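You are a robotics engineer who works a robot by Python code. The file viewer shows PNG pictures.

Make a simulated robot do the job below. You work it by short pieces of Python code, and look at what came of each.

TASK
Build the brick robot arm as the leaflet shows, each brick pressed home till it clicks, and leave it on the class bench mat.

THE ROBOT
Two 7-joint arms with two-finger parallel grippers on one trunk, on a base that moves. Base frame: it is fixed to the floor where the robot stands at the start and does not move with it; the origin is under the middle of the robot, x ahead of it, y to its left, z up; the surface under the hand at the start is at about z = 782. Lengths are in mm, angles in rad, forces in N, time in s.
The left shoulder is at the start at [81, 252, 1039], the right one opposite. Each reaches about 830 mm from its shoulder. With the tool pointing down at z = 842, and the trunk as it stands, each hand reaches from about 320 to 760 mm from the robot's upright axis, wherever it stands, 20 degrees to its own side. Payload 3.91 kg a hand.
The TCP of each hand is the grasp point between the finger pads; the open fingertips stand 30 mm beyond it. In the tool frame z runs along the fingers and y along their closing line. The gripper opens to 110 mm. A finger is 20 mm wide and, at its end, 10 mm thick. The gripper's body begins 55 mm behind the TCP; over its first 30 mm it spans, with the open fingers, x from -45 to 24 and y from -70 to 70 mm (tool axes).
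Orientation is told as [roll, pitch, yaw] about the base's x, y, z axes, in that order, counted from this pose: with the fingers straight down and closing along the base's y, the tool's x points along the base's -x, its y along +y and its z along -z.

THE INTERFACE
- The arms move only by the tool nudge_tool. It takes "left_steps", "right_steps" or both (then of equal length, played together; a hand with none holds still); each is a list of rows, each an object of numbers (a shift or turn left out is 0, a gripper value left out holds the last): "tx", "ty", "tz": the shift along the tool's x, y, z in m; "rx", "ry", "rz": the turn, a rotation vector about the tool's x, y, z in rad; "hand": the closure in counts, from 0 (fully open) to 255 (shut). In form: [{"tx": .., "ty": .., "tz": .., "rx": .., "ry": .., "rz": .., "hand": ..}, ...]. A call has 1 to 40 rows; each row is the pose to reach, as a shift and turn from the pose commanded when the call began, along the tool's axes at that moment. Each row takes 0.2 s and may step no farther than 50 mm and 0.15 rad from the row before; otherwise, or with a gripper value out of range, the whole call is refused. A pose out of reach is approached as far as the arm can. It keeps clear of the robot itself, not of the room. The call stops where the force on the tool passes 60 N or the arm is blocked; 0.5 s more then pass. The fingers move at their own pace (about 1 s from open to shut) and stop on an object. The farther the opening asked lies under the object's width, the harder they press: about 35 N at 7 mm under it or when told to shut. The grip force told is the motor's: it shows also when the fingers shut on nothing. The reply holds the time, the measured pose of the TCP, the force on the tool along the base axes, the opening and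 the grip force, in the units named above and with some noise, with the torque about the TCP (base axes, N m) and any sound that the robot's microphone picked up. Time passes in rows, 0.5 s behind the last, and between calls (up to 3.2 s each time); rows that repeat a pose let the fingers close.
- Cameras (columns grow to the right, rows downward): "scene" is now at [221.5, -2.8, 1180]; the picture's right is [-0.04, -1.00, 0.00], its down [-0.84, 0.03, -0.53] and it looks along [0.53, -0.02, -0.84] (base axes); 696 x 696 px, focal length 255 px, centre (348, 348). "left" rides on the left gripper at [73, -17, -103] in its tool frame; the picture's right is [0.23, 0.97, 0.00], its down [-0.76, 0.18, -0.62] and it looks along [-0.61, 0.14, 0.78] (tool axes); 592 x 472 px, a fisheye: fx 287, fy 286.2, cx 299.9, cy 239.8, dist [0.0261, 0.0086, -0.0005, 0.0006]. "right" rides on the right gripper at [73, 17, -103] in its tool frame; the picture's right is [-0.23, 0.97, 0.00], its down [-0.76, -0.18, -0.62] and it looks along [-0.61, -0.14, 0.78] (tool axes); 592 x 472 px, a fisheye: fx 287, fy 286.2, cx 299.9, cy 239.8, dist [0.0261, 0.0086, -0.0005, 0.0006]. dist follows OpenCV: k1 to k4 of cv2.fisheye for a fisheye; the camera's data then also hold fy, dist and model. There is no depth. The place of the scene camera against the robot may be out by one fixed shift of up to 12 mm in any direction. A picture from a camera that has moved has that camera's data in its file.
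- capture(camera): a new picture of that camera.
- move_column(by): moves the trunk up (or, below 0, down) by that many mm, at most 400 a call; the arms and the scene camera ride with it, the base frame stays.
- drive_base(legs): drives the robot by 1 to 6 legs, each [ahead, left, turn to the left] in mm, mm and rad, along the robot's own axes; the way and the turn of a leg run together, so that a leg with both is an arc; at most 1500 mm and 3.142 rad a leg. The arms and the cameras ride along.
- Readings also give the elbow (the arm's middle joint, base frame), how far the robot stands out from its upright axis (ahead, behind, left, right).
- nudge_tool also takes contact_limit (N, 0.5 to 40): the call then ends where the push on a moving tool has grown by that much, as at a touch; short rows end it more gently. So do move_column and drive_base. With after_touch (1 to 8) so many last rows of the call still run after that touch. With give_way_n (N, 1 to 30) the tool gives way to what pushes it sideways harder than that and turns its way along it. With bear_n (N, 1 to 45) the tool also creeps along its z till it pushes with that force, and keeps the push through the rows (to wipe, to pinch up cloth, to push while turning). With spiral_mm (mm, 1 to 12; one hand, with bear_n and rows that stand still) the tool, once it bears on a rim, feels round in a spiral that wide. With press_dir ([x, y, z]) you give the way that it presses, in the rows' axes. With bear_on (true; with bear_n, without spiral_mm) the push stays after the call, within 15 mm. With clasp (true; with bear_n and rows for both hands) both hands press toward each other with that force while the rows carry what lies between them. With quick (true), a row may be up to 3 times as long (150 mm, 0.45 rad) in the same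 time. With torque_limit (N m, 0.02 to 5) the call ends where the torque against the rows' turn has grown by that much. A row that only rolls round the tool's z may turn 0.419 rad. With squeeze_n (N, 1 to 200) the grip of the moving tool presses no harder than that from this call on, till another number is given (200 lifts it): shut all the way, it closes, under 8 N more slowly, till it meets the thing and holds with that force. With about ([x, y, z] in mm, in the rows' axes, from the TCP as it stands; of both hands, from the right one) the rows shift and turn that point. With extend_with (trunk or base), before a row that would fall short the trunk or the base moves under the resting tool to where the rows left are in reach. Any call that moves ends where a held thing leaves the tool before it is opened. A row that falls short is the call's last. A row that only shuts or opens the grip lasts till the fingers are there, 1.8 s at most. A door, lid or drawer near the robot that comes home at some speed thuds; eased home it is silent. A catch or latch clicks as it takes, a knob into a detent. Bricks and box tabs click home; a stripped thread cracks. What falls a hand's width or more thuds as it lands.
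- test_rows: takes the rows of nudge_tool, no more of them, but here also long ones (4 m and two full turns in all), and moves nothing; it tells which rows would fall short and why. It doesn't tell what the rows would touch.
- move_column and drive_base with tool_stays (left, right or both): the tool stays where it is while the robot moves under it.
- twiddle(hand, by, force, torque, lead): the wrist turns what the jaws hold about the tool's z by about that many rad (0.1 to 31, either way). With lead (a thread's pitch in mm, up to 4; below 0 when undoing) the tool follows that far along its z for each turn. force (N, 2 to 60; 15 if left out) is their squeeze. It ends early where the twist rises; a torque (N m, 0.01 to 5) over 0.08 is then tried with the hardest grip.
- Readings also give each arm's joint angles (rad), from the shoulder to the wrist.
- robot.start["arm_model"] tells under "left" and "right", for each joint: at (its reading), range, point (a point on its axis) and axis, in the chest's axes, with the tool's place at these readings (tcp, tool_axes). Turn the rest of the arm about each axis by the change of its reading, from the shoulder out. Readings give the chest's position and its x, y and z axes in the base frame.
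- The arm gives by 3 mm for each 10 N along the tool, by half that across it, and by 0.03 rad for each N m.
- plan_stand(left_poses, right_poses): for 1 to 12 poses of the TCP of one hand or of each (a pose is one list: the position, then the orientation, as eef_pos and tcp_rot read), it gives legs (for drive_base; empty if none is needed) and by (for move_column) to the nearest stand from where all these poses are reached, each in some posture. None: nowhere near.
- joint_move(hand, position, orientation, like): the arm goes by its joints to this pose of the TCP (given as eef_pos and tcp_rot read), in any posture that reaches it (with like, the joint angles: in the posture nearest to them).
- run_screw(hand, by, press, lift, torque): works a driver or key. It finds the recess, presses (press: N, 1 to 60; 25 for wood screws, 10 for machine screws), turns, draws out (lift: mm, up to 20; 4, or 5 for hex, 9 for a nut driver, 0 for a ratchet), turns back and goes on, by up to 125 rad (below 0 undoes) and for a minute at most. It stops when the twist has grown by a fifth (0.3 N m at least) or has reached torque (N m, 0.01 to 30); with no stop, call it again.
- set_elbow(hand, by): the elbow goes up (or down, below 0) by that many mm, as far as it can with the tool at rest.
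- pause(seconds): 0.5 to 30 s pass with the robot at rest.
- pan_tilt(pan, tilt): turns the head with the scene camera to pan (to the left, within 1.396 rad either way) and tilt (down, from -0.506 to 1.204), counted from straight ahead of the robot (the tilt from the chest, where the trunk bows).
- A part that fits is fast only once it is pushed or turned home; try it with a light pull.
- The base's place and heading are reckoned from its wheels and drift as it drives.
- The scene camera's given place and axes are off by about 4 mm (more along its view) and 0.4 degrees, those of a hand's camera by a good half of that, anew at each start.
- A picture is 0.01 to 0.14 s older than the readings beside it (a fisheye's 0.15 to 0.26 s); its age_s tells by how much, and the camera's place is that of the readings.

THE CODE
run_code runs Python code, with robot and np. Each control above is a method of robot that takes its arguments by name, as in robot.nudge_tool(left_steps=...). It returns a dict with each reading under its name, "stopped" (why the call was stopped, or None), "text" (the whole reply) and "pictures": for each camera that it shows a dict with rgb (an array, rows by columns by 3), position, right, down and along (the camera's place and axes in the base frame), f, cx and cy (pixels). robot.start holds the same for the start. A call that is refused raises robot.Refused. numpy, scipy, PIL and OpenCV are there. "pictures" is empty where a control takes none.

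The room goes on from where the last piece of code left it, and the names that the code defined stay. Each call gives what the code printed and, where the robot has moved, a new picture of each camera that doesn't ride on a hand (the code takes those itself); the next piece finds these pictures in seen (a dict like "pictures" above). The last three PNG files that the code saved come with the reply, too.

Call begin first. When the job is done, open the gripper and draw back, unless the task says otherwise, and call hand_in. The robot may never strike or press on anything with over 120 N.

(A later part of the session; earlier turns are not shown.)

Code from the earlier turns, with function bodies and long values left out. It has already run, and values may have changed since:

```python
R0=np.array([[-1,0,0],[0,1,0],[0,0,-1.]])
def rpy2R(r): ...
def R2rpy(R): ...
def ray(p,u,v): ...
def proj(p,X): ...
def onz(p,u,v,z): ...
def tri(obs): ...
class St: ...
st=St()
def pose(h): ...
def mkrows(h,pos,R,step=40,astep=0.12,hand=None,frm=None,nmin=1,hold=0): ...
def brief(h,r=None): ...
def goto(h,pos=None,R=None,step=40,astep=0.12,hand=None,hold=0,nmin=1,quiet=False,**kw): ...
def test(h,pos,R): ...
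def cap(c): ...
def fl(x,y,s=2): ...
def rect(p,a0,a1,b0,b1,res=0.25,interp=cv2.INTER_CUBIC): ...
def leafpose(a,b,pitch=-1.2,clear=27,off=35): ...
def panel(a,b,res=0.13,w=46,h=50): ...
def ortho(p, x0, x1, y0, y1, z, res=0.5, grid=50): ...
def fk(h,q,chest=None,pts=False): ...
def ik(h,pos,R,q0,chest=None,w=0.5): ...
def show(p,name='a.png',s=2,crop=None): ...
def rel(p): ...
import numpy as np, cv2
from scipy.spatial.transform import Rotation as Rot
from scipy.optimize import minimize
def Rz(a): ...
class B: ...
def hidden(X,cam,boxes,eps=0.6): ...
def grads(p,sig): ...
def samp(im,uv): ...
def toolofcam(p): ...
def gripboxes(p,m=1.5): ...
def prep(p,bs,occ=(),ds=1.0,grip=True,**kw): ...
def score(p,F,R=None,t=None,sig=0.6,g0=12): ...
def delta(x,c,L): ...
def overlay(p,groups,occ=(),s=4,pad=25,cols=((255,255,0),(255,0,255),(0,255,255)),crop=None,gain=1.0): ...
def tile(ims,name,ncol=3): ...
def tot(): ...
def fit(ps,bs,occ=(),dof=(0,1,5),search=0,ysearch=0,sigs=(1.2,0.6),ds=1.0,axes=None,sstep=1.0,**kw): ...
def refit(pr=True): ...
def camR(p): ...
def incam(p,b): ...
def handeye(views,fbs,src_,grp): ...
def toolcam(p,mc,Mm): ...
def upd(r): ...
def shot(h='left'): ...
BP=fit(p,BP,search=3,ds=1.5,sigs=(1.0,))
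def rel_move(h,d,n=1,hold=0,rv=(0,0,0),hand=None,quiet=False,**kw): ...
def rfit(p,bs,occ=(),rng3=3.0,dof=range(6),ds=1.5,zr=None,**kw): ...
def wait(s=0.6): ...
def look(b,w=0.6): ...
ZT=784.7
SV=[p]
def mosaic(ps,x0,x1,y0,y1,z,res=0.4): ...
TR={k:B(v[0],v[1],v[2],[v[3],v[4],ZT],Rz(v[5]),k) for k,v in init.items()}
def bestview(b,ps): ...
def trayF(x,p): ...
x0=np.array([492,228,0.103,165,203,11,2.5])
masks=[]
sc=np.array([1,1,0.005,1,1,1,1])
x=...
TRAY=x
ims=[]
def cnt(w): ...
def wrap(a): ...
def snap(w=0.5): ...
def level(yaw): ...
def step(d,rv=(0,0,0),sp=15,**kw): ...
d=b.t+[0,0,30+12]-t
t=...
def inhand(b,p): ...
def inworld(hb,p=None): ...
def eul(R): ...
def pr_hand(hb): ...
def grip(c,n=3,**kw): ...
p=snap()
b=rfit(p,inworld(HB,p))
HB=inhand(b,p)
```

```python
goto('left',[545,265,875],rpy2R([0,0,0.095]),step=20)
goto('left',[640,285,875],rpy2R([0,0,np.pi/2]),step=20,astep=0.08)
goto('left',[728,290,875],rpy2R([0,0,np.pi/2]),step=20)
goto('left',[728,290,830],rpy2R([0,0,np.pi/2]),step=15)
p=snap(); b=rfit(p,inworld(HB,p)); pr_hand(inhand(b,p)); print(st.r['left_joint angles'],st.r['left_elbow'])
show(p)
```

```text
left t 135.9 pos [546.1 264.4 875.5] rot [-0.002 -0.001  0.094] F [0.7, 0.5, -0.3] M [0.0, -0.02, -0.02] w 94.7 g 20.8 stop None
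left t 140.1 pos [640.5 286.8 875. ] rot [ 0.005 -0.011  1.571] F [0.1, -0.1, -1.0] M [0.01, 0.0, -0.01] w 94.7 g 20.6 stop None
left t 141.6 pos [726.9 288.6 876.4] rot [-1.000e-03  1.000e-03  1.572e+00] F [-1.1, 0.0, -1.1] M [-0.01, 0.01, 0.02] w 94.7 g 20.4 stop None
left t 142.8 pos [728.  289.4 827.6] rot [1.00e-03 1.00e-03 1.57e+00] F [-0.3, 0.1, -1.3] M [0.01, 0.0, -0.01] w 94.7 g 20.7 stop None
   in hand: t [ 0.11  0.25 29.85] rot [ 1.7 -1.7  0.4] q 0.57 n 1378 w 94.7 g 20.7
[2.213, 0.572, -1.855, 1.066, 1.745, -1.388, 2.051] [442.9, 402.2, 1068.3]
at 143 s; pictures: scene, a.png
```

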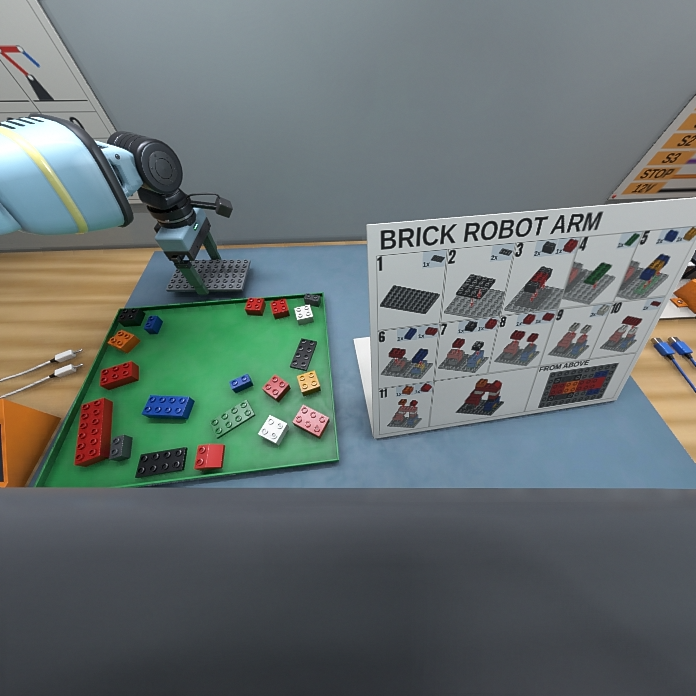

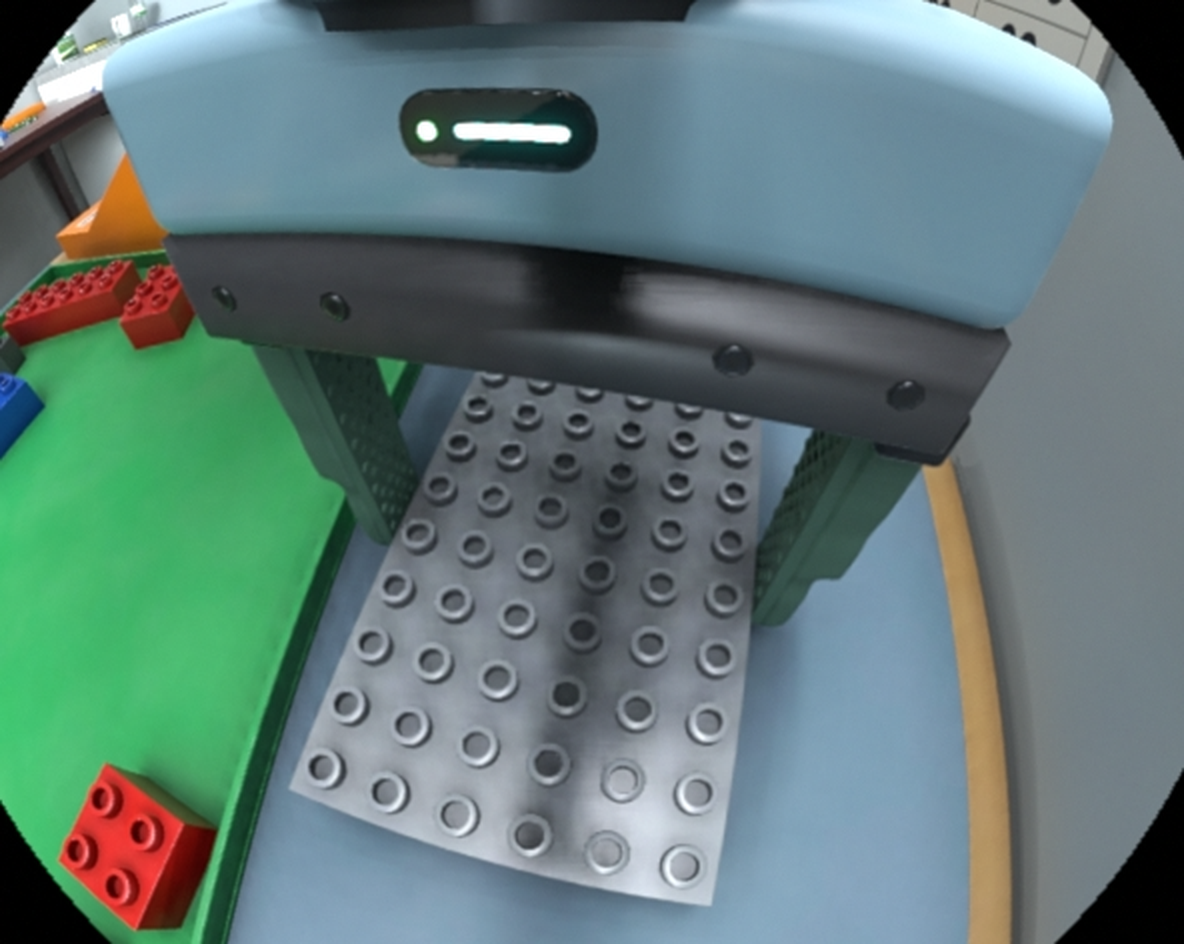

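```python
step([0,0,-10],sp=5)
step([0,0,-10],sp=1,contact_limit=3,quiet=False)
wait(); print(st.r['left_mean force'],st.r['left_eef_pos'])
p=snap(0); b=rfit(p,inworld(HB,p)); pr_hand(inhand(b,p)); print(b.t)
if st.r['left_mean force'][2]>-0.2 and st.r['left_eef_pos'][2]<816:
    grip(cnt(105)); brief('left')
    step([0,0,50],sp=12); grip(0)
    p=snap(); b=rfit(p,b); print(b.t,eul(b.R),st.q); show(p)
```

```text
>> stopped in row 9 (left hand): the force on the tool changed by as much as was asked; the commanded pose now lies on the row's line, as far along as the tool got
left t 146.3 pos [727.7 289.8 811.4] rot [1.00e-03 1.00e-03 1.57e+00] F [-0.3, -0.7, -0.3] M [-0.04, 0.03, 0.03] w 94.7 g 20.1 stop stopped in row 9 (left hand): the force on the tool changed by as much as was asked; the commanded pose now lies on the row's line, as far along as the tool got
[-0.05, 0.15, 0.18] [727.7, 289.8, 811.4]
   in hand: t [ 0.1   0.25 29.86] rot [ 1.5 -1.8  0.4] q 0.55 n 1378 w 94.7 g 20.6
[727.41725493 289.66581591 781.54369595]
left t 147.9 pos [727.7 289.8 811.4] rot [1.00e-03 1.00e-03 1.57e+00] F [-1.2, 0.3, -0.4] M [-0.01, 0.02, 0.01] w 104.7 g 0.0 stop None
[729.3082233  290.63036195 782.85681676] [  -3.1   -2.1 1569. ] 0.4911685408966884
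at 151 s; pictures: scene, a.png
```

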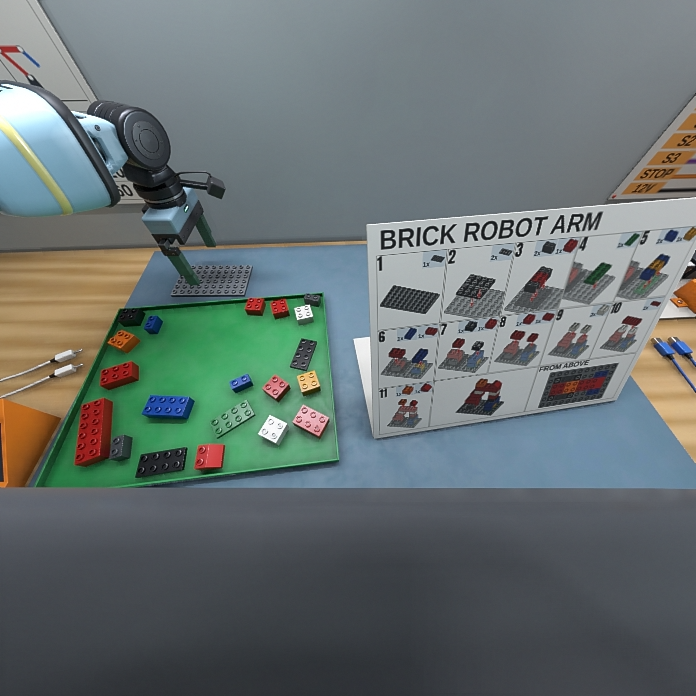

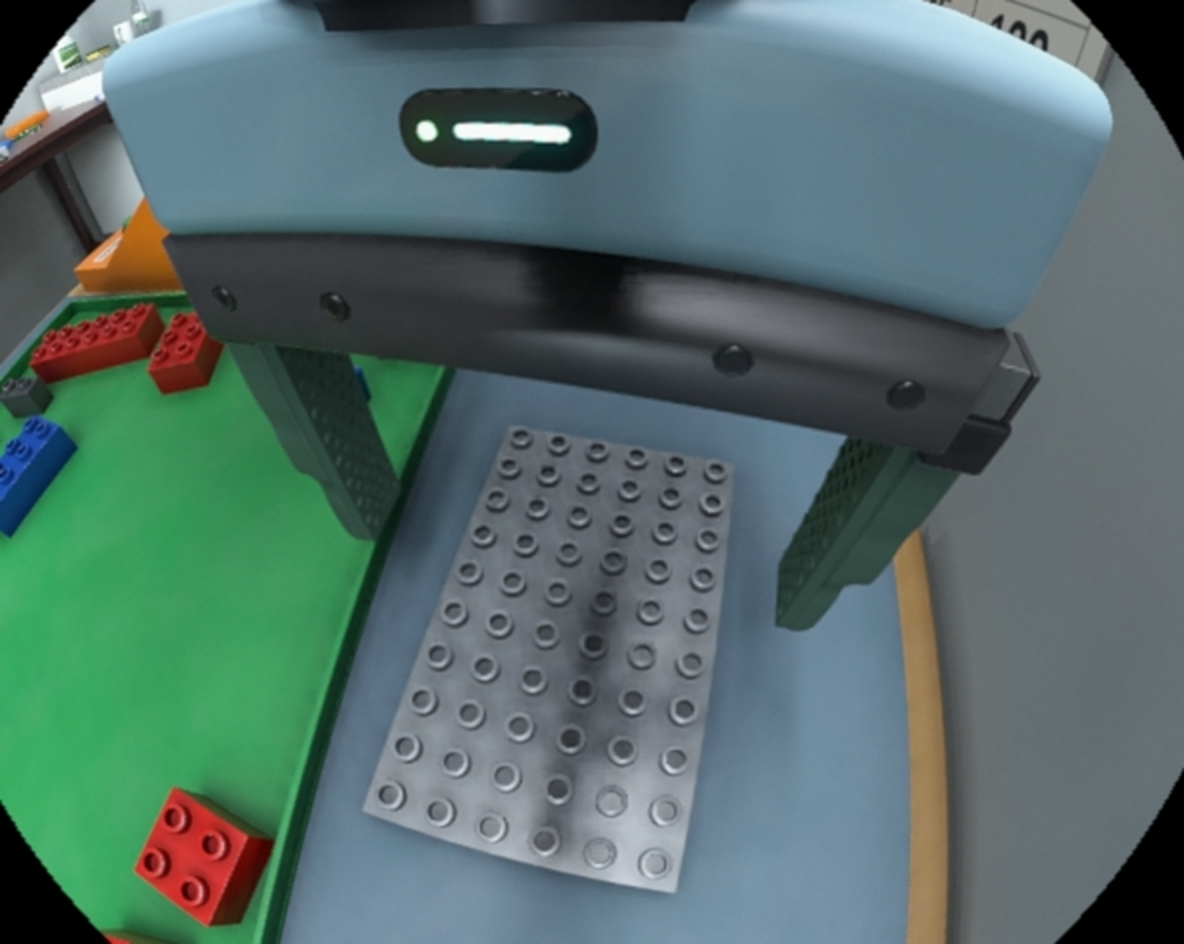

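```python
BASE=B(10,6,'p',[728.3,290.1,782],Rz(-np.pi/2-0.002),'base')
def slot(nx,ny,kind,i0,j0,z,rot=0,name=''):
    wi,wj=(ny,nx) if rot else (nx,ny)
    return B(nx,ny,kind,[(i0+wi/2-5)*16,(j0+wj/2-3)*16,z],Rz(np.pi/2*rot),name)
z1=12.8; hb=19.2
PLAN=dict(bp1=slot(4,2,'p',1,3,6.4),bp2=slot(4,2,'p',1,1,6.4),
 r1=slot(2,2,'b',2,2,z1),g1=slot(2,1,'b',2,4,z1),g2=slot(2,1,'b',2,1,z1),
 gp=slot(4,2,'p',7,1,6.4,1),ye=slot(2,2,'b',7,2,z1),bl1=slot(2,1,'b',7,4,z1),bl2=slot(2,1,'b',7,1,z1),
 b24=slot(4,2,'b',7,1,z1+hb,1),r23a=slot(3,2,'b',1,2,z1+hb),
 k22=slot(2,2,'b',7,2,z1+2*hb),r2=slot(2,2,'b',2,2,z1+2*hb),
 r3=slot(2,2,'b',7,2,z1+3*hb),r23b=slot(3,2,'b',2,2,z1+3*hb),
 w1=slot(2,2,'b',3,2,z1+4*hb),w2=slot(2,2,'b',7,2,z1+4*hb),
 r26=slot(6,2,'b',3,2,z1+5*hb),org=slot(2,2,'b',3,2,z1+6*hb),slp=slot(2,2,'s',7,2,z1+6*hb))
for k,v in PLAN.items(): v.name=k
DONE=[]
def model(base=None,keys=None):
    base=base or BASE
    return [base]+[PLAN[k].moved(base.R,base.t) for k in (DONE if keys is None else keys)]
def clearance(name,psi,w,tipz,off=(0,0)):
    b=TR[name]; R=rpy2R([0,0,psi]); c=b.t+R@np.array([off[0],off[1],0]); pts=[]
    for s in (-1,1):
        for x in np.linspace(-10,10,9):
            for y in np.linspace(0,10,5): pts.append(c+R@np.array([x,s*(w/2+y),0]))
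    pts=np.array(pts); out={}
    for k,o in TR.items():
        if k==name or o.h+4.4<tipz-1: continue
        q=np.abs((pts-o.t)@o.R)[:,:2]-o.half; d=np.where((q<0).all(1),q.max(1),np.linalg.norm(np.maximum(q,0),axis=1)).min()
        if d<8: out[k]=round(d,1)
    q=np.array(TRAY[3:5])-1.5-np.abs((pts-np.r_[TRAY[:2],0])@Rz(TRAY[2]))[:,:2]
    if q.min()<8: out['rim']=round(q.min(),1)
    return out
for k,b in TR.items():
    print(k,b.t[:2].round(0),'across: psi',round(b.yaw,2),clearance(k,b.yaw,b.ny*16+8,3),'| along: psi',round(wrap(b.yaw+np.pi/2),2),clearance(k,b.yaw+np.pi/2,b.nx*16+8,3))
def travel(xy,psi,z,zt=None,hand=None,sp=35):
    t,R=pose('left'); ztop=zt or max(t[2],z,st.safe)
    if t[2]<ztop-3: goto('left',[t[0],t[1],ztop],R,step=25,quiet=True)
    y0=R2rpy(pose('left')[1])[2]; y0=st.psi+wrap(y0-st.psi); t=pose('left')[0]
    parts=max(1,int(np.ceil(abs(psi-y0)/1.6)))
    for i in range(1,parts+1):
        s=i/parts; P=np.r_[t[:2]+(np.array(xy[:2])-t[:2])*s,ztop]
        r=goto('left',P,rpy2R([0,0,y0+(psi-y0)*s]),step=sp,astep=0.11,hand=hand,quiet=True)
        if r['stopped'] or 'out of reach' in r['text']: raise RuntimeError('travel')
    st.psi=psi
    if z<ztop-1:
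        r=goto('left',[xy[0],xy[1],z],rpy2R([0,0,psi]),step=20,quiet=True)
        if r['stopped'] or 'out of reach' in r['text']: raise RuntimeError('travel')
st.safe=880; st.psi=np.pi/2
b=TR['blackPB']; psi=b.yaw-np.pi/2
travel([600,200],0,880); travel(b.t,psi,850,hand=cnt(74))
p=snap(); bb=rfit(p,b); print(bb.t,eul(bb.R),st.q); pr_hand(inhand(bb,p)); print(st.r['left_joint angles'],st.r['left_elbow']); show(p)
```

```text
black22 [614. 416.] across: psi 0.08 {'rim': np.float64(1.9)} | along: psi 1.65 {'rim': np.float64(-7.2)}
blueA [595. 365.] across: psi 0.04 {} | along: psi 1.61 {}
orange [555. 404.] across: psi -0.4 {'rim': np.float64(6.7)} | along: psi 1.17 {}
red23A [484. 381.] across: psi -1.18 {} | along: psi 0.39 {}
red26 [389. 375.] across: psi 0.4 {} | along: psi 1.97 {}
greyA [364. 326.] across: psi 0.32 {'red26': np.float64(-2.1)} | along: psi 1.89 {}
blue24 [425. 275.] across: psi -1.62 {} | along: psi -0.04 {}
blackPA [345. 262.] across: psi -1.42 {'rim': np.float64(-5.4)} | along: psi 0.15 {'greyA': np.float64(5.9)}
slope [350. 190.] across: psi -1.47 {'green': np.float64(-1.6), 'rim': np.float64(-7.3)} | along: psi 0.1 {}
green [409. 173.] across: psi -0.95 {} | along: psi 0.62 {}
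blueB [467. 169.] across: psi -1.08 {'green': np.float64(7.6)} | along: psi 0.49 {}
red22A [458. 107.] across: psi -0.62 {} | along: psi 0.95 {}
yellow [466.  53.] across: psi 0.35 {'red22A': np.float64(2.1), 'rim': np.float64(4.5)} | along: psi 1.92 {'blackPB': np.float64(-1.9)}
red23B [400.  45.] across: psi -2.04 {} | along: psi -0.47 {'rim': np.float64(-2.4)}
whiteA [387. 102.] across: psi -0.46 {} | along: psi 1.12 {}
blackPB [528.  65.] across: psi -0.26 {} | along: psi 1.31 {'yellow': np.float64(2.7)}
whiteB [618.  73.] across: psi 0.28 {'red22B': np.float64(4.2)} | along: psi 1.85 {'greyB': np.float64(4.7)}
red22B [634. 124.] across: psi 0.31 {'whiteB': np.float64(4.7), 'red22C': np.float64(4.8)} | along: psi 1.88 {'rim': np.float64(3.4)}
red22C [641. 175.] across: psi -0.07 {'red22B': np.float64(1.6), 'rim': np.float64(7.1)} | along: psi 1.5 {'rim': np.float64(-9.0)}
greyB [658.  58.] across: psi -1.86 {'whiteB': np.float64(0.1), 'rim': np.float64(-6.7)} | along: psi -0.29 {'rim': np.float64(-11.5)}
[530.16336113  64.7094278  784.08439366] [  -5.8  -14.1 -251.3] 0.4947237509162106
   in hand: t [-0.58  0.22 66.32] rot [  -1.8  -13.2 1575.7] q 0.49 n 392 w 74.9 g 0.0
[2.217, 0.452, -1.71, 1.895, 1.602, -1.445, -0.38] [460.4, 363.7, 1078.5]
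at 161 s; pictures: scene, a.png
```

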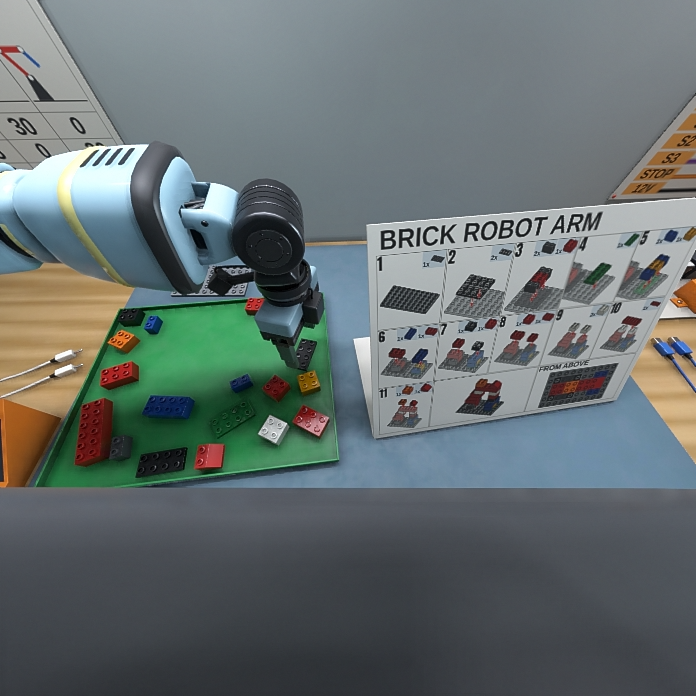

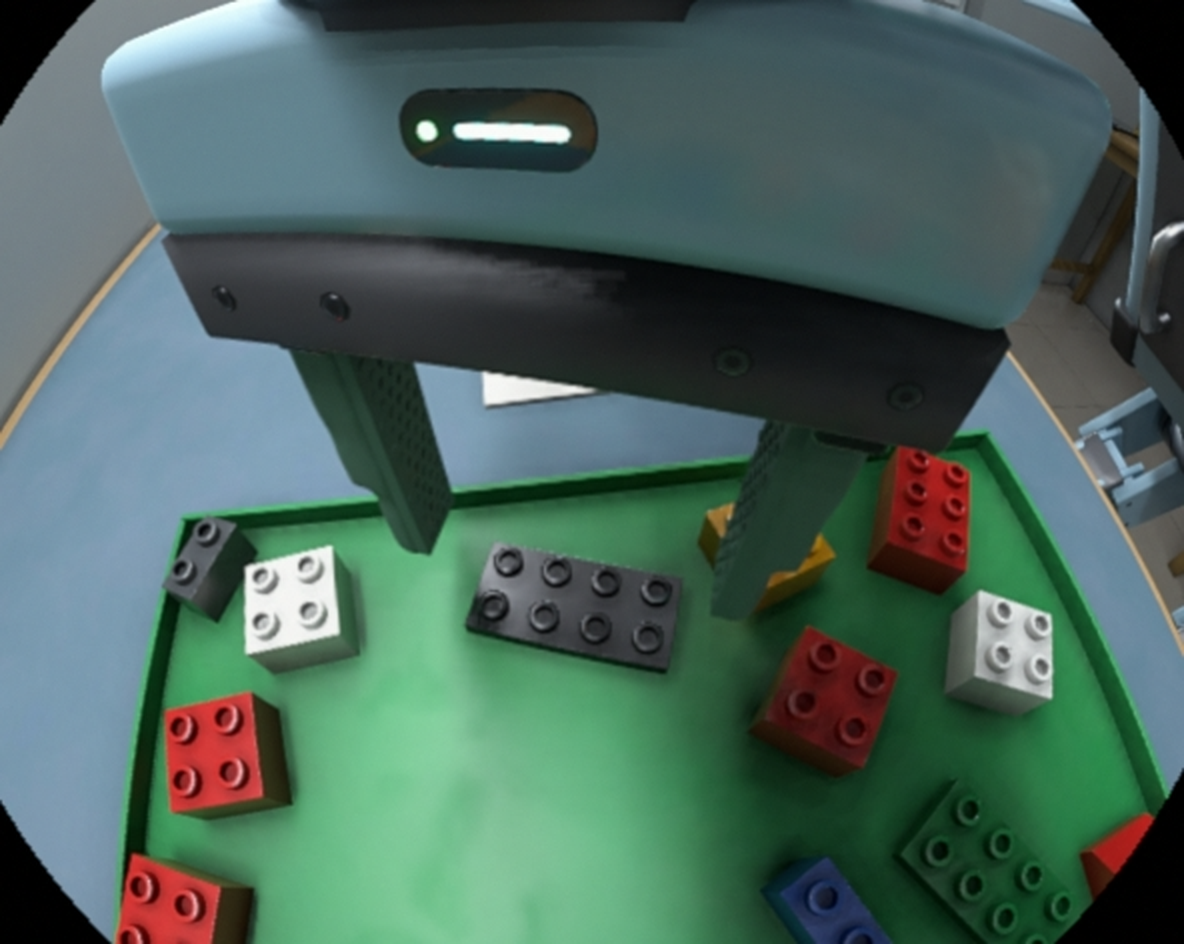

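```python
def seeb(name,p,b=None,rng3=3.0):
    b=(b or TR[name]).copy(); b.R=Rz(b.yaw); oc=[o for k,o in TR.items() if k!=name and np.linalg.norm(o.t-b.t)<120]
    b=rfit(p,b,oc,rng3=rng3,dof=(0,1,2,5),ds=1.0); return b
def aim(b,p,psi,tipz,off=(0,0)):
    """shift (base axes) that puts the fingertips tipz above the brick's bottom; off = where the brick's middle shall lie in tool x,y"""
    R=rpy2R([0,0,psi]); return b.t+[0,0,30+tipz]-R@np.array([off[0],off[1]+0.2,0])-p['tcp'][0]
grip(cnt(69.5))
b=seeb('blackPB',p); psi=b.yaw-np.pi/2; step(aim(b,p,psi,26),level(psi))
p=snap(); b=seeb('blackPB',p,b); pr_hand(inhand(b,p)); psi=b.yaw-np.pi/2
r=step(aim(b,p,psi,3.2),level(psi),sp=4,contact_limit=4)
p=snap(); b=seeb('blackPB',p,b); pr_hand(inhand(b,p)); print(st.r['left_mean force'],st.r['left_eef_pos']); show(p,s=4,crop=(160,170,440,370))
```

```text
in hand: t [-0.19  0.45 56.15] rot [  -6.    -0.  1569.7] q 0.51 n 599 w 69.7 g 0.1
   in hand: t [ 0.7   0.22 33.  ] rot [ 1.0000e+00 -1.0000e+00  1.5731e+03] q 0.52 n 599 w 69.7 g 0.1
[-0.09, -0.3, 0.17] [528.6, 64.4, 816.1]
at 165 s; pictures: scene, a.png
```

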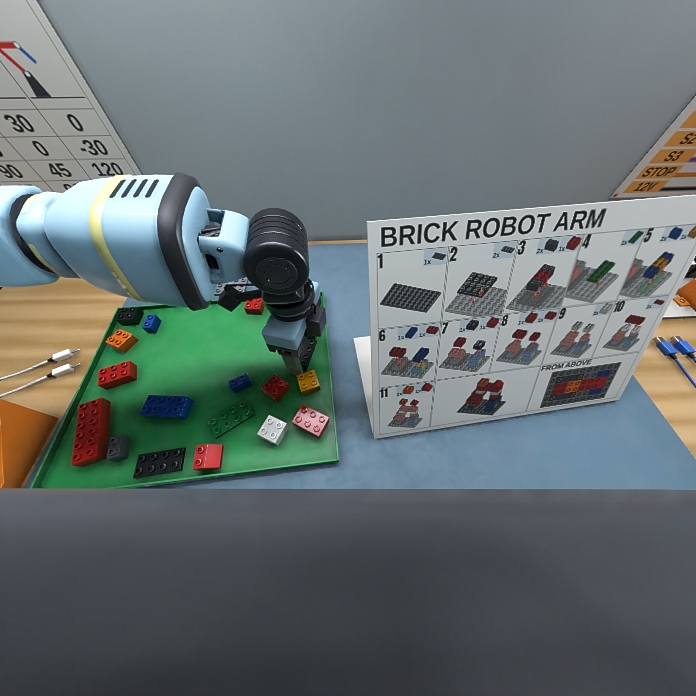

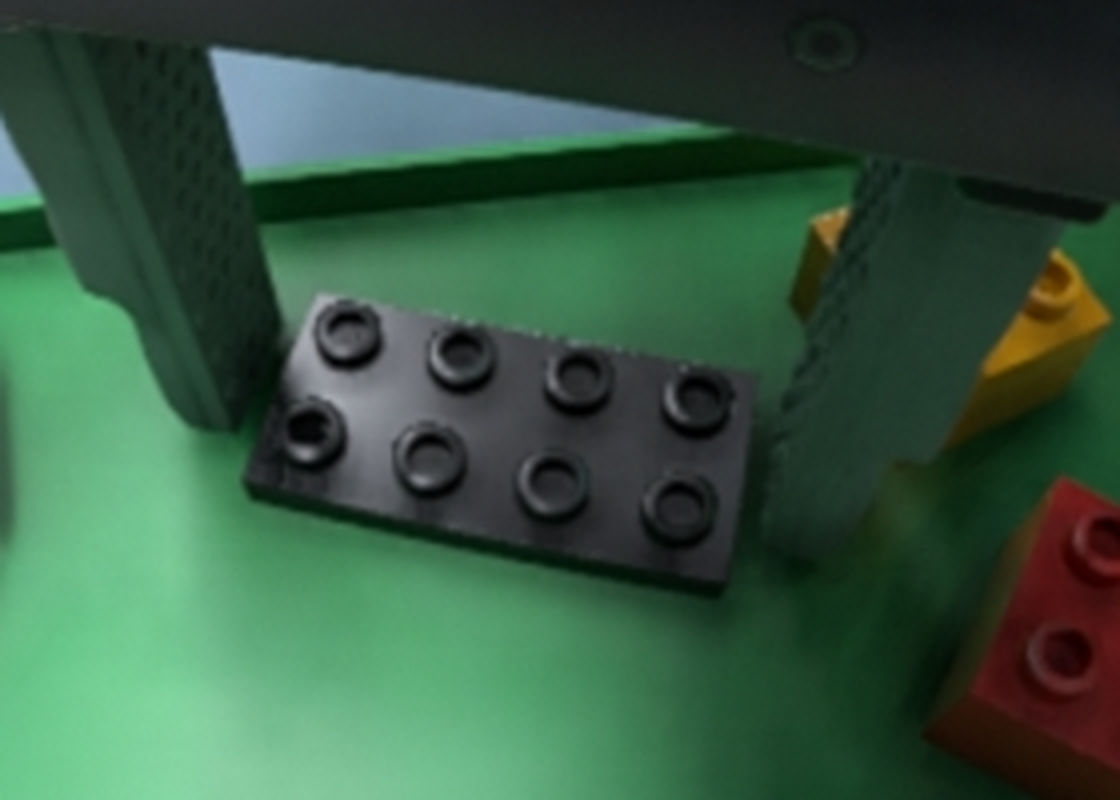

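```python
def seeheld(p,hb,dof=(0,1,2,3,4,5),rng3=1.5):
    b=rfit(p,inworld(hb,p),rng3=rng3,dof=dof,ds=0.7); return inhand(b,p)
grip(255,squeeze_n=30); brief('left')
HB=inhand(b,p); p=snap(); HB=seeheld(p,HB); pr_hand(HB)
step([0,0,30],sp=8); p=snap(); HB=seeheld(p,HB); pr_hand(HB); TR.pop('blackPB')
def seemodel(p,held=None,rng3=3.0,keys=None,base=None,ds=1.5):
    base=(base or BASE).copy(); base.R=Rz(base.yaw)
    L=rfit(p,model(base,keys),[held] if held is not None else [],rng3=rng3,ds=ds); return L[0]
def err(key,base,held):
    """held brick against its seat, in the base plate's axes"""
    tg=PLAN[key].moved(base.R,base.t); d=base.R.T@(held.t-tg.t)
    Rr=tg.R.T@held.R; per=np.pi/2 if (held.nx==held.ny and held.kind!='s') else (2*np.pi if held.kind=='s' else np.pi)
    k=np.round(np.arctan2(Rr[1,0],Rr[0,0])/per); rv=Rot.from_matrix(held.R@Rz(-k*per)@tg.R.T).as_rotvec()
    return d,base.R.T@rv
def measure(key,refit=True,w=0.5,pr=True,hdof=(0,1,2,3,4,5)):
    global HB
    p=snap(w)
    if refit: HB=seeheld(p,HB,hdof); qh=st.q
    else: qh=0
    held=inworld(HB,p); base=seemodel(p,held); st.base=base; st.held=held; st.qb=st.q
    d,rv=err(key,base,held); st.d=d; st.rv=rv
    if pr: print('  err',d.round(2),'rot',(rv*1000).round(0),'| hand',HB.t.round(2),'qh %.2f qb %.2f'%(qh,st.q),'base',base.t.round(1),eul(base.R),'F',st.r.get('left_mean force'))
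    return d,rv
tg=PLAN['bp1'].moved(BASE.R,BASE.t)
travel([600,200],-0.9,880); travel(tg.t,0,tg.t[2]+33+20)
measure('bp1')
tile([overlay(st.p,[model(st.base),[st.held]],s=4,gain=1.3)],'a.png')
```

```text
left t 166.0 pos [529.   64.4 816.3] rot [-1.000e-03 -1.000e-03 -1.829e+00] F [0.7, 0.2, 0.1] M [-0.01, -0.02, 0.0] w 62.7 g 27.1 stop None
   in hand: t [ 0.14  0.39 33.06] rot [   5.    -2.1 1565.6] q 0.52 n 792 w 62.7 g 27.4
   in hand: t [-0.12  0.44 32.95] rot [ -23.2   -8.6 1566.5] q 0.52 n 791 w 62.7 g 27.4
  err [-1.38  0.93 20.74] rot [-7. 14. -5.] | hand [ 0.15  0.44 32.93] qh 0.43 qb 0.55 base [728.4 290.  782.5] [ 2.000e+00 -1.100e+00 -1.569e+03] F [0.16, -0.31, -0.05]
at 175 s; pictures: scene, a.png
```

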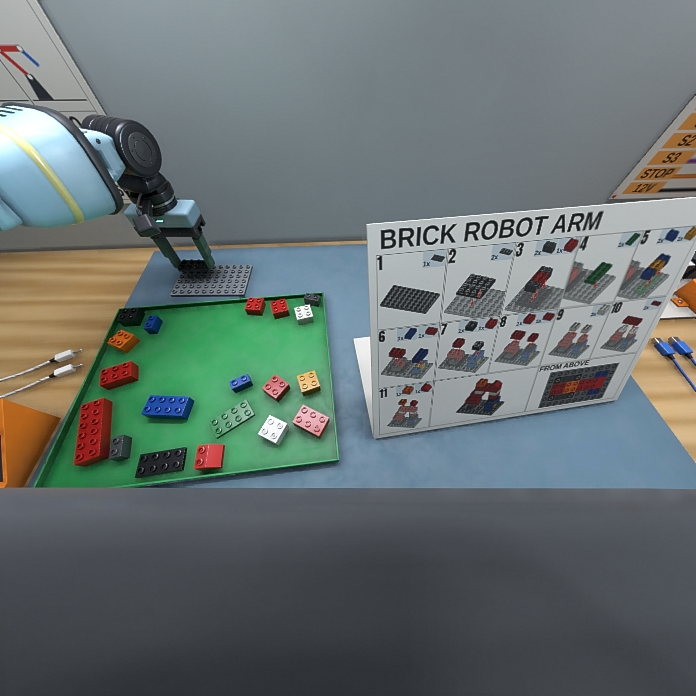

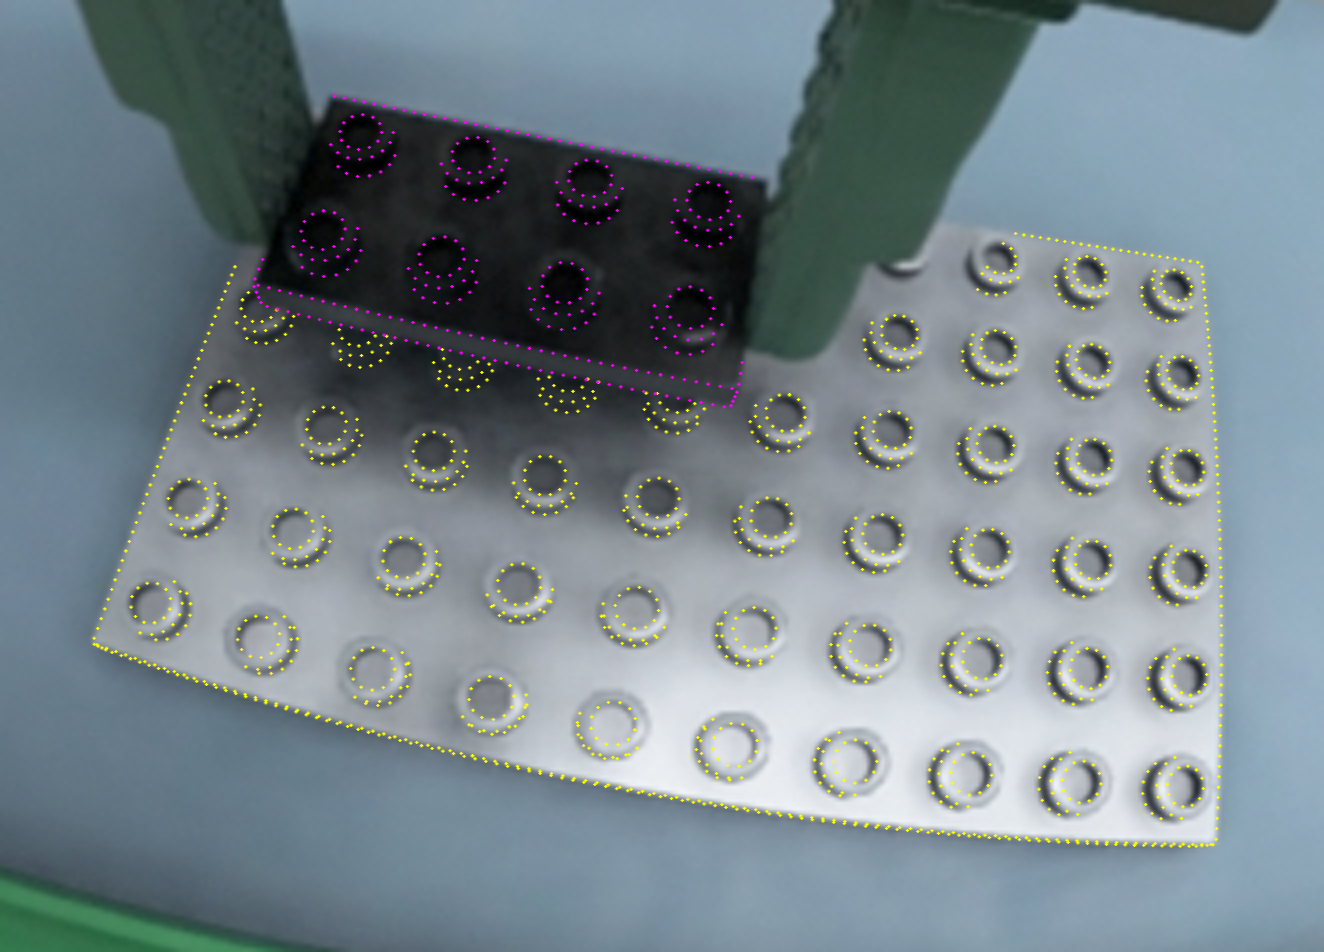

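```python
def flat(hb):
    M=R0.T@hb.R; y=np.arctan2(M[1,0],M[0,0]); hb=hb.copy(); top=hb.t+hb.R[:,2]*hb.h; hb.R=R0@Rz(y); hb.t=top-hb.R[:,2]*hb.h; return hb
def seeheld(p,hb,dof=(0,1,2,5),rng3=1.5):
    if len(dof)<6: hb=flat(hb)
    b=rfit(p,inworld(hb,p),rng3=rng3,dof=dof,ds=0.7); return inhand(b,p)
def measure(key,refit=True,w=0.5,pr=True,hdof=(0,1,2,5)):
    global HB
    p=snap(w)
    if refit: HB=seeheld(p,HB,hdof); qh=st.q
    else: qh=0
    held=inworld(HB,p); base=seemodel(p,held); st.base=base; st.held=held; st.qb=st.q; st.qh=qh
    d,rv=err(key,base,held); st.d=d; st.rv=rv
    if pr: print('  err',d.round(2),'rot',(rv*1000).round(0),'| hand',HB.t.round(2),'qh %.2f qb %.2f'%(qh,st.q),'base',base.t.round(1),eul(base.R),'F',st.r.get('left_mean force'))
    return d,rv
def correct(h,bias=(0,0),turn=True,**kw):
    d=st.base.R@(np.array([bias[0],bias[1],h])-st.d); rv=-st.base.R@st.rv
    if not turn or np.abs(st.rv).max()<0.005: rv=np.zeros(3)
    d=d-np.cross(rv,st.held.t-st.p['tcp'][0])
    return step(d,rv,**kw)
measure('bp1',w=0)
correct(7); measure('bp1')
correct(6); measure('bp1')
for i in range(8):
    step([0,0,-1]); measure('bp1')
    if st.r['left_mean force'][2]>2: break
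```

```text
err [-1.27  0.89 20.85] rot [ -6.   3. -10.] | hand [ 0.19  0.33 32.82] qh 0.42 qb 0.55 base [728.4 290.  782.5] [ 2.0000e+00 -1.2000e+00 -1.5691e+03] F [0.16, -0.31, -0.05]
  err [-1.47  0.37  7.44] rot [ 1.  3. -2.] | hand [ 0.13  0.35 32.99] qh 0.38 qb 0.57 base [729.9 289.6 782. ] [ 2.4000e+00 -1.4000e+00 -1.5677e+03] F [-0.3, 0.36, 0.0]
  err [ 0.14 -0.67  5.35] rot [-2.  2. -2.] | hand [ 0.19  0.34 32.84] qh 0.37 qb 0.56 base [729.1 289.2 782.4] [ 4.9000e+00  3.0000e-01 -1.5677e+03] F [-0.43, 0.11, 0.0]
  err [ 0.26 -0.75  4.49] rot [-1.  2. -2.] | hand [ 0.29  0.32 32.68] qh 0.37 qb 0.56 base [729.7 290.1 781.7] [ 4.1000e+00  4.0000e-01 -1.5674e+03] F [0.33, -0.19, -0.08]
  err [ 1.04 -0.71  3.56] rot [-1.  1. -2.] | hand [ 0.32  0.31 32.54] qh 0.36 qb 0.56 base [729.9 288.8 781.8] [ 6.4000e+00 -7.0000e-01 -1.5672e+03] F [-0.1, -0.25, 1.13]
  err [ 0.84 -1.43  3.55] rot [-1. -0. -2.] | hand [ 0.33  0.31 32.55] qh 0.36 qb 0.56 base [727.8 290.5 781.8] [ 4.3000e+00  1.0000e-01 -1.5673e+03] F [-0.88, -0.03, 2.41]
at 180 s; pictures: scene
```

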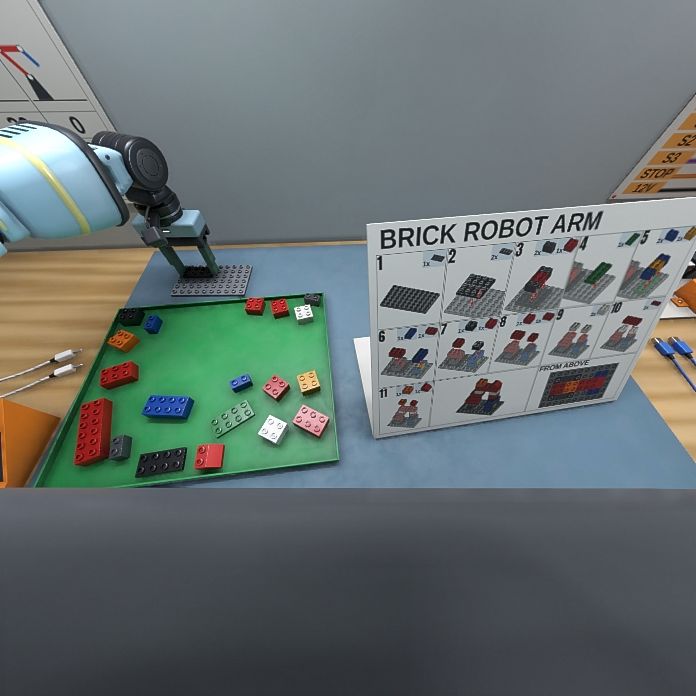

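```python
step([0,0,6]); 
def m2(tag=''):
    measure('bp1',refit=False,pr=False); print(tag,st.d.round(2),(st.rv*1000).round(0),st.r['left_eef_pos'],st.r['left_tcp_rot'],st.r['chest position'])
m2('start')
def raw(rows,**kw):
    return upd(robot.nudge_tool(left_steps=rows,**kw))
for i in range(3): raw([dict(tz=0.0)]); m2('zero')
for i in range(4): raw([dict(tz=-0.001)]); m2('up1')
for i in range(4): raw([dict(tz=0.001)]); m2('down1')
for i in range(8): raw([dict(tx=-0.00025)]); m2('x.25')
for i in range(8): raw([dict(ty=0.00025)]); m2('y.25')
```

```text
start [ 0.45 -1.27  8.79] [-1.  2. -2.] [744.3, 321.3, 830.5] [0.002, -0.003, 0.007] [128.1, -2.5, 1066.5]
zero [ 0.44 -1.18  8.75] [-1.  2. -1.] [744.3, 321.3, 830.5] [0.002, -0.003, 0.007] [128.1, -2.5, 1066.5]
zero [ 0.46 -1.19  8.74] [-1.  2. -1.] [744.3, 321.3, 830.5] [0.002, -0.003, 0.007] [128.1, -2.5, 1066.5]
zero [ 0.45 -1.19  8.75] [-1.  2. -2.] [744.3, 321.3, 830.5] [0.002, -0.003, 0.007] [128.1, -2.5, 1066.5]
up1 [ 0.4  -1.19  9.78] [-1.  2. -1.] [742.6, 320.8, 831.7] [0.002, -0.003, 0.007] [128.1, -2.5, 1066.5]
up1 [ 0.34 -1.19 10.82] [-1.  2. -1.] [743.5, 321.1, 832.4] [0.002, -0.003, 0.007] [128.1, -2.5, 1066.5]
up1 [ 0.29 -1.17 11.78] [-1.  2. -1.] [744.0, 320.5, 833.8] [0.002, -0.003, 0.007] [128.1, -2.5, 1066.5]
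up1 [ 1.29 -1.17 12.83] [-1.  2. -1.] [743.1, 319.6, 833.6] [0.002, -0.003, 0.007] [128.1, -2.5, 1066.5]
down1 [ 0.3  -1.13 11.76] [-1.  2. -1.] [745.2, 320.9, 833.0] [0.002, -0.003, 0.007] [128.1, -2.5, 1066.5]
down1 [ 0.19 -1.16 10.77] [-1.  2. -1.] [743.7, 321.2, 832.2] [0.002, -0.003, 0.007] [128.1, -2.5, 1066.5]
down1 [ 0.79 -1.12  9.21] [-1.  2. -2.] [745.2, 320.7, 830.6] [0.002, -0.003, 0.007] [128.1, -2.5, 1066.5]
down1 [ 0.67 -1.15  9.26] [-1.  2. -1.] [745.2, 320.8, 830.6] [0.002, -0.003, 0.007] [128.1, -2.5, 1066.5]
x.25 [ 0.72 -1.15  9.22] [-1.  2. -2.] [745.2, 320.7, 830.6] [0.002, -0.003, 0.007] [128.1, -2.5, 1066.5]
x.25 [ 0.93 -0.14  9.26] [-0.  2. -2.] [745.1, 320.9, 830.1] [0.002, -0.003, 0.007] [128.1, -2.5, 1066.5]
x.25 [ 0.71 -0.16  9.25] [-0.  2. -1.] [745.1, 321.1, 830.1] [0.002, -0.003, 0.007] [128.1, -2.5, 1066.5]
x.25 [ 0.69 -0.14  8.2 ] [-1.  2. -2.] [744.4, 321.5, 829.2] [0.002, -0.003, 0.007] [128.1, -2.5, 1066.5]
x.25 [ 0.83 -0.13  9.25] [-0.  2. -2.] [745.1, 319.3, 831.4] [0.002, -0.003, 0.007] [128.1, -2.5, 1066.5]
x.25 [ 0.66 -0.17  9.23] [-0.  2. -1.] [745.1, 319.4, 831.4] [0.002, -0.003, 0.007] [128.1, -2.5, 1066.5]
x.25 [ 0.72 -0.15  9.23] [-0.  2. -1.] [745.1, 319.4, 831.4] [0.002, -0.003, 0.007] [128.1, -2.5, 1066.5]
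x.25 [ 0.73 -0.15  9.22] [-0.  2. -2.] [745.1, 319.3, 831.4] [0.002, -0.003, 0.007] [128.1, -2.5, 1066.5]
y.25 [ 0.72 -0.14  9.22] [ 0.  2. -2.] [745.1, 319.4, 831.4] [0.002, -0.003, 0.007] [128.1, -2.5, 1066.5]
y.25 [ 0.71 -0.15  9.23] [-0.  2. -1.] [745.1, 319.4, 831.4] [0.002, -0.003, 0.007] [128.1, -2.5, 1066.5]
y.25 [ 0.71 -0.16  9.23] [ 0.  2. -1.] [745.1, 319.4, 831.4] [0.002, -0.003, 0.007] [128.1, -2.5, 1066.5]
y.25 [-0.34 -0.16  9.27] [ 0.  3. -1.] [744.3, 322.1, 830.8] [0.002, -0.003, 0.007] [128.1, -2.5, 1066.5]
y.25 [-0.3  -0.15  9.3 ] [ 0.  3. -1.] [744.3, 322.1, 830.8] [0.002, -0.003, 0.007] [128.1, -2.5, 1066.5]
y.25 [-0.28 -0.15  9.29] [-0.  3. -1.] [744.3, 322.1, 830.8] [0.002, -0.003, 0.007] [128.1, -2.5, 1066.5]
y.25 [-0.28 -0.14  9.3 ] [ 0.  3. -1.] [744.3, 322.1, 830.8] [0.002, -0.003, 0.007] [128.1, -2.5, 1066.5]
y.25 [-0.29 -0.16  9.31] [ 0.  3. -1.] [744.3, 322.1, 830.8] [0.002, -0.003, 0.007] [128.1, -2.5, 1066.5]
at 205 s; pictures: scene
```

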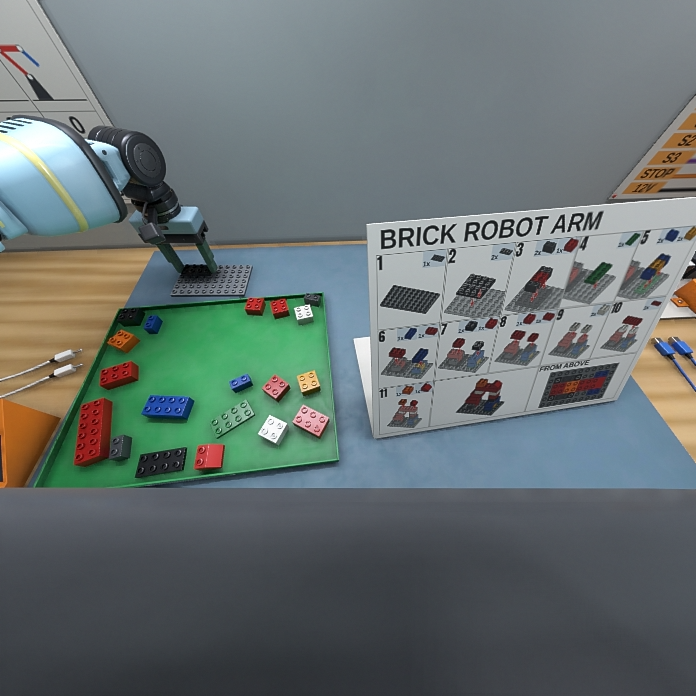

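```python
measure('bp1')
step([0,0,-4]); measure('bp1')
for i in range(8):
    F=st.r['left_mean force'][2]
    lat=np.where(np.abs(st.d[:2])>0.6,-st.d[:2],0) if F<1 else np.zeros(2)
    step(st.base.R@np.r_[lat,-1 if not lat.any() else 0]); measure('bp1')
    if st.r['left_mean force'][2]>5: break
show(st.p,s=4,crop=(160,190,440,390))
```

```text
err [-0.33  0.06  8.84] rot [ 0.  3. -2.] | hand [ 0.11  0.35 33.02] qh 0.36 qb 0.56 base [728.4 290.1 782.5] [ 2.8000e+00 -1.3000e+00 -1.5679e+03] F [-0.32, -0.06, -0.11]
  err [-1.33 -0.07  4.94] rot [-1.  3. -2.] | hand [ 0.24  0.34 32.81] qh 0.38 qb 0.57 base [728.5 289.8 781.9] [ 4.0000e+00 -5.0000e-01 -1.5676e+03] F [0.17, -0.12, 0.41]
  err [ 0.16 -0.05  5.01] rot [-1.  2. -2.] | hand [ 0.24  0.34 32.77] qh 0.37 qb 0.57 base [729.5 289.9 781.7] [ 4.0000e+00  2.0000e-01 -1.5673e+03] F [-0.14, -0.06, -0.5]
  err [ 0.17 -0.13  3.49] rot [-1.  2. -1.] | hand [ 0.26  0.33 32.72] qh 0.38 qb 0.57 base [728.4 290.1 781.9] [ 4.4000e+00  2.0000e-01 -1.5674e+03] F [0.04, 0.1, -0.16]
  err [-0.21  0.38  2.89] rot [ 0.  2. -1.] | hand [ 0.24  0.32 32.71] qh 0.37 qb 0.56 base [728.5 288.5 782.8] [    4.8    -0.  -1569.2] F [0.54, 0.42, 0.94]
  err [-0.22  0.38  2.72] rot [-0.  2. -1.] | hand [ 0.23  0.32 32.72] qh 0.37 qb 0.57 base [728.1 288.4 782.8] [ 5.2000e+00  3.0000e-01 -1.5692e+03] F [0.88, -0.04, 2.38]
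  err [-0.22  0.39  2.61] rot [ 0.  2. -0.] | hand [ 0.23  0.34 32.73] qh 0.37 qb 0.57 base [728.1 288.5 782.8] [ 5.0000e+00  3.0000e-01 -1.5692e+03] F [0.67, 0.61, 3.95]
  err [-0.2   0.36  2.59] rot [ 0.  2. -0.] | hand [ 0.26  0.32 32.66] qh 0.36 qb 0.56 base [728.1 288.5 782.9] [ 4.7000e+00  4.0000e-01 -1.5693e+03] F [-0.21, 0.55, 6.15]
at 212 s; pictures: scene, a.png
```

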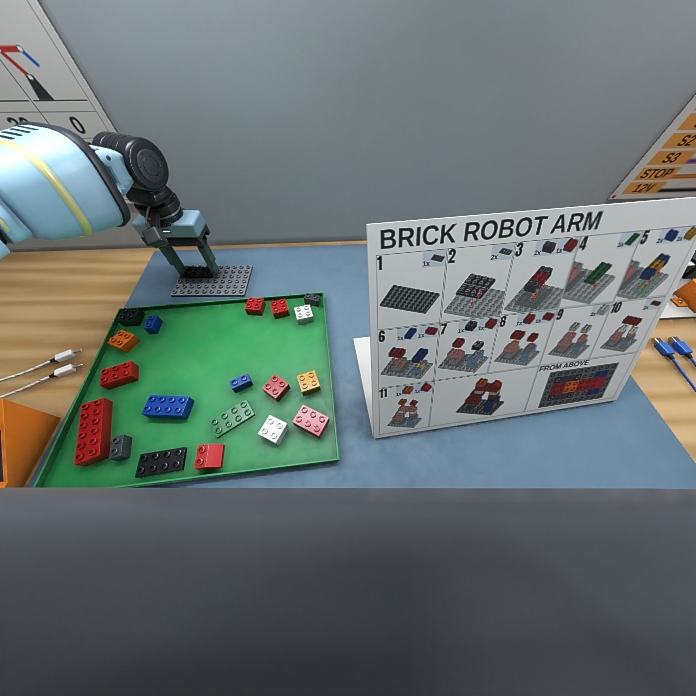

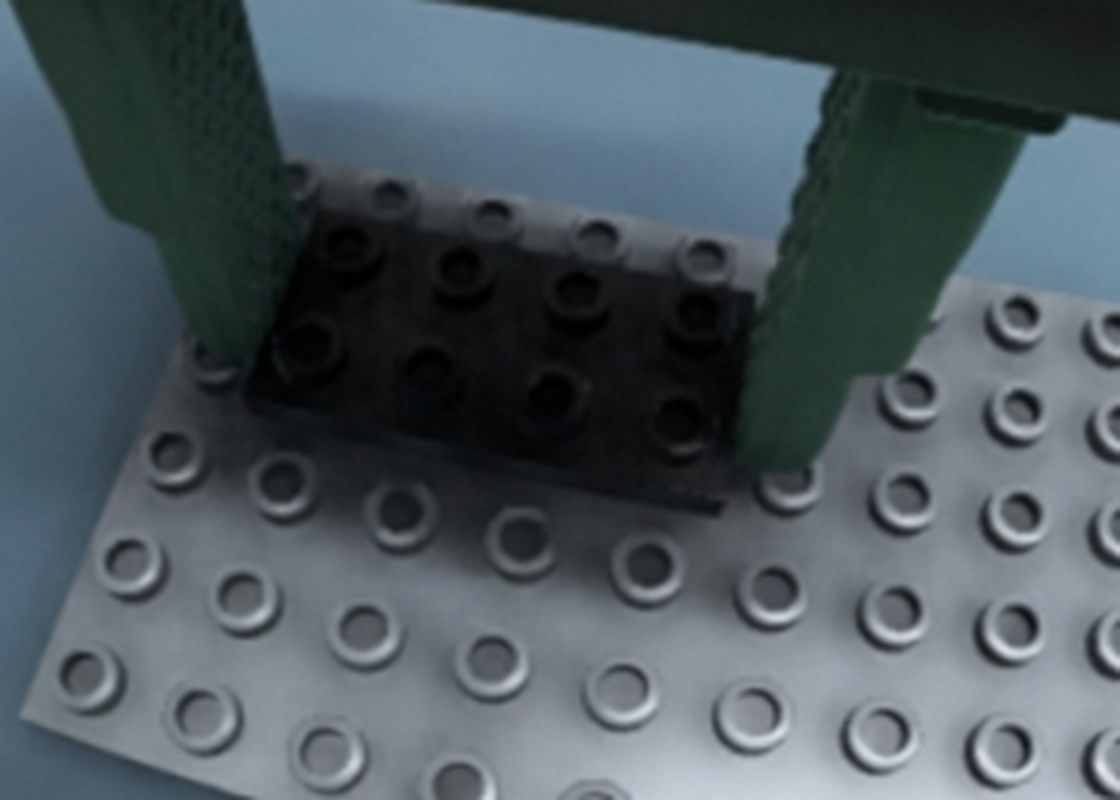

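```python
for i in range(8):
    r=step([0,0,-2],sp=1); measure('bp1'); print('     M',st.r['left_moment'])
    if st.r['left_mean force'][2]>28 or 'click' in r['text'] or 'click' in st.r['text']: break
show(st.p,s=4,crop=(160,190,440,390))
```

```text
err [-0.22  0.36  2.29] rot [1. 2. 1.] | hand [ 0.25  0.33 32.71] qh 0.38 qb 0.57 base [727.  289.9 782.7] [ 4.1000e+00  4.0000e-01 -1.5695e+03] F [-0.11, 0.67, 9.63]
     M [-0.05, -0.01, 0.0]
  err [-0.22  0.4   2.16] rot [2. 4. 1.] | hand [ 0.21  0.35 32.75] qh 0.37 qb 0.57 base [726.9 289.9 782.8] [ 4.3000e+00  5.0000e-01 -1.5708e+03] F [-0.3, 2.86, 13.25]
     M [0.0, -0.02, -0.01]
  err [-0.2   0.4   2.08] rot [2. 3. 0.] | hand [ 0.23  0.33 32.7 ] qh 0.36 qb 0.56 base [726.9 289.9 782.7] [ 3.9000e+00  9.0000e-01 -1.5706e+03] F [-0.92, 1.31, 16.78]
     M [0.05, 0.08, -0.01]
  err [-0.2   0.43  1.95] rot [0. 3. 1.] | hand [ 0.21  0.33 32.75] qh 0.36 qb 0.56 base [727.1 289.8 782.7] [ 6.8000e+00 -9.0000e-01 -1.5716e+03] F [-3.97, 1.8, 18.36]
     M [0.07, 0.17, -0.01]
  err [-0.17  0.4   1.31] rot [1. 0. 1.] | hand [ 0.25  0.33 32.65] qh 0.36 qb 0.57 base [728.4 288.7 782.2] [    5.8    -0.  -1570.8] F [-1.45, 2.53, 21.46]
     M [0.01, 0.18, -0.02]
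  err [-0.17  0.39  1.31] rot [1. 0. 1.] | hand [ 0.26  0.33 32.65] qh 0.37 qb 0.58 base [728.5 288.7 782.3] [    5.3    -0.  -1570.8] F [-4.32, 2.93, 25.03]
     M [-0.04, 0.23, 0.02]
  err [-0.15  0.39  1.33] rot [1. 0. 1.] | hand [ 0.26  0.31 32.63] qh 0.36 qb 0.57 base [728.5 288.7 782.3] [ 5.3000e+00 -1.0000e-01 -1.5709e+03] F [-5.07, 2.81, 28.64]
     M [-0.03, 0.27, -0.03]
at 220 s; pictures: scene, a.png
```

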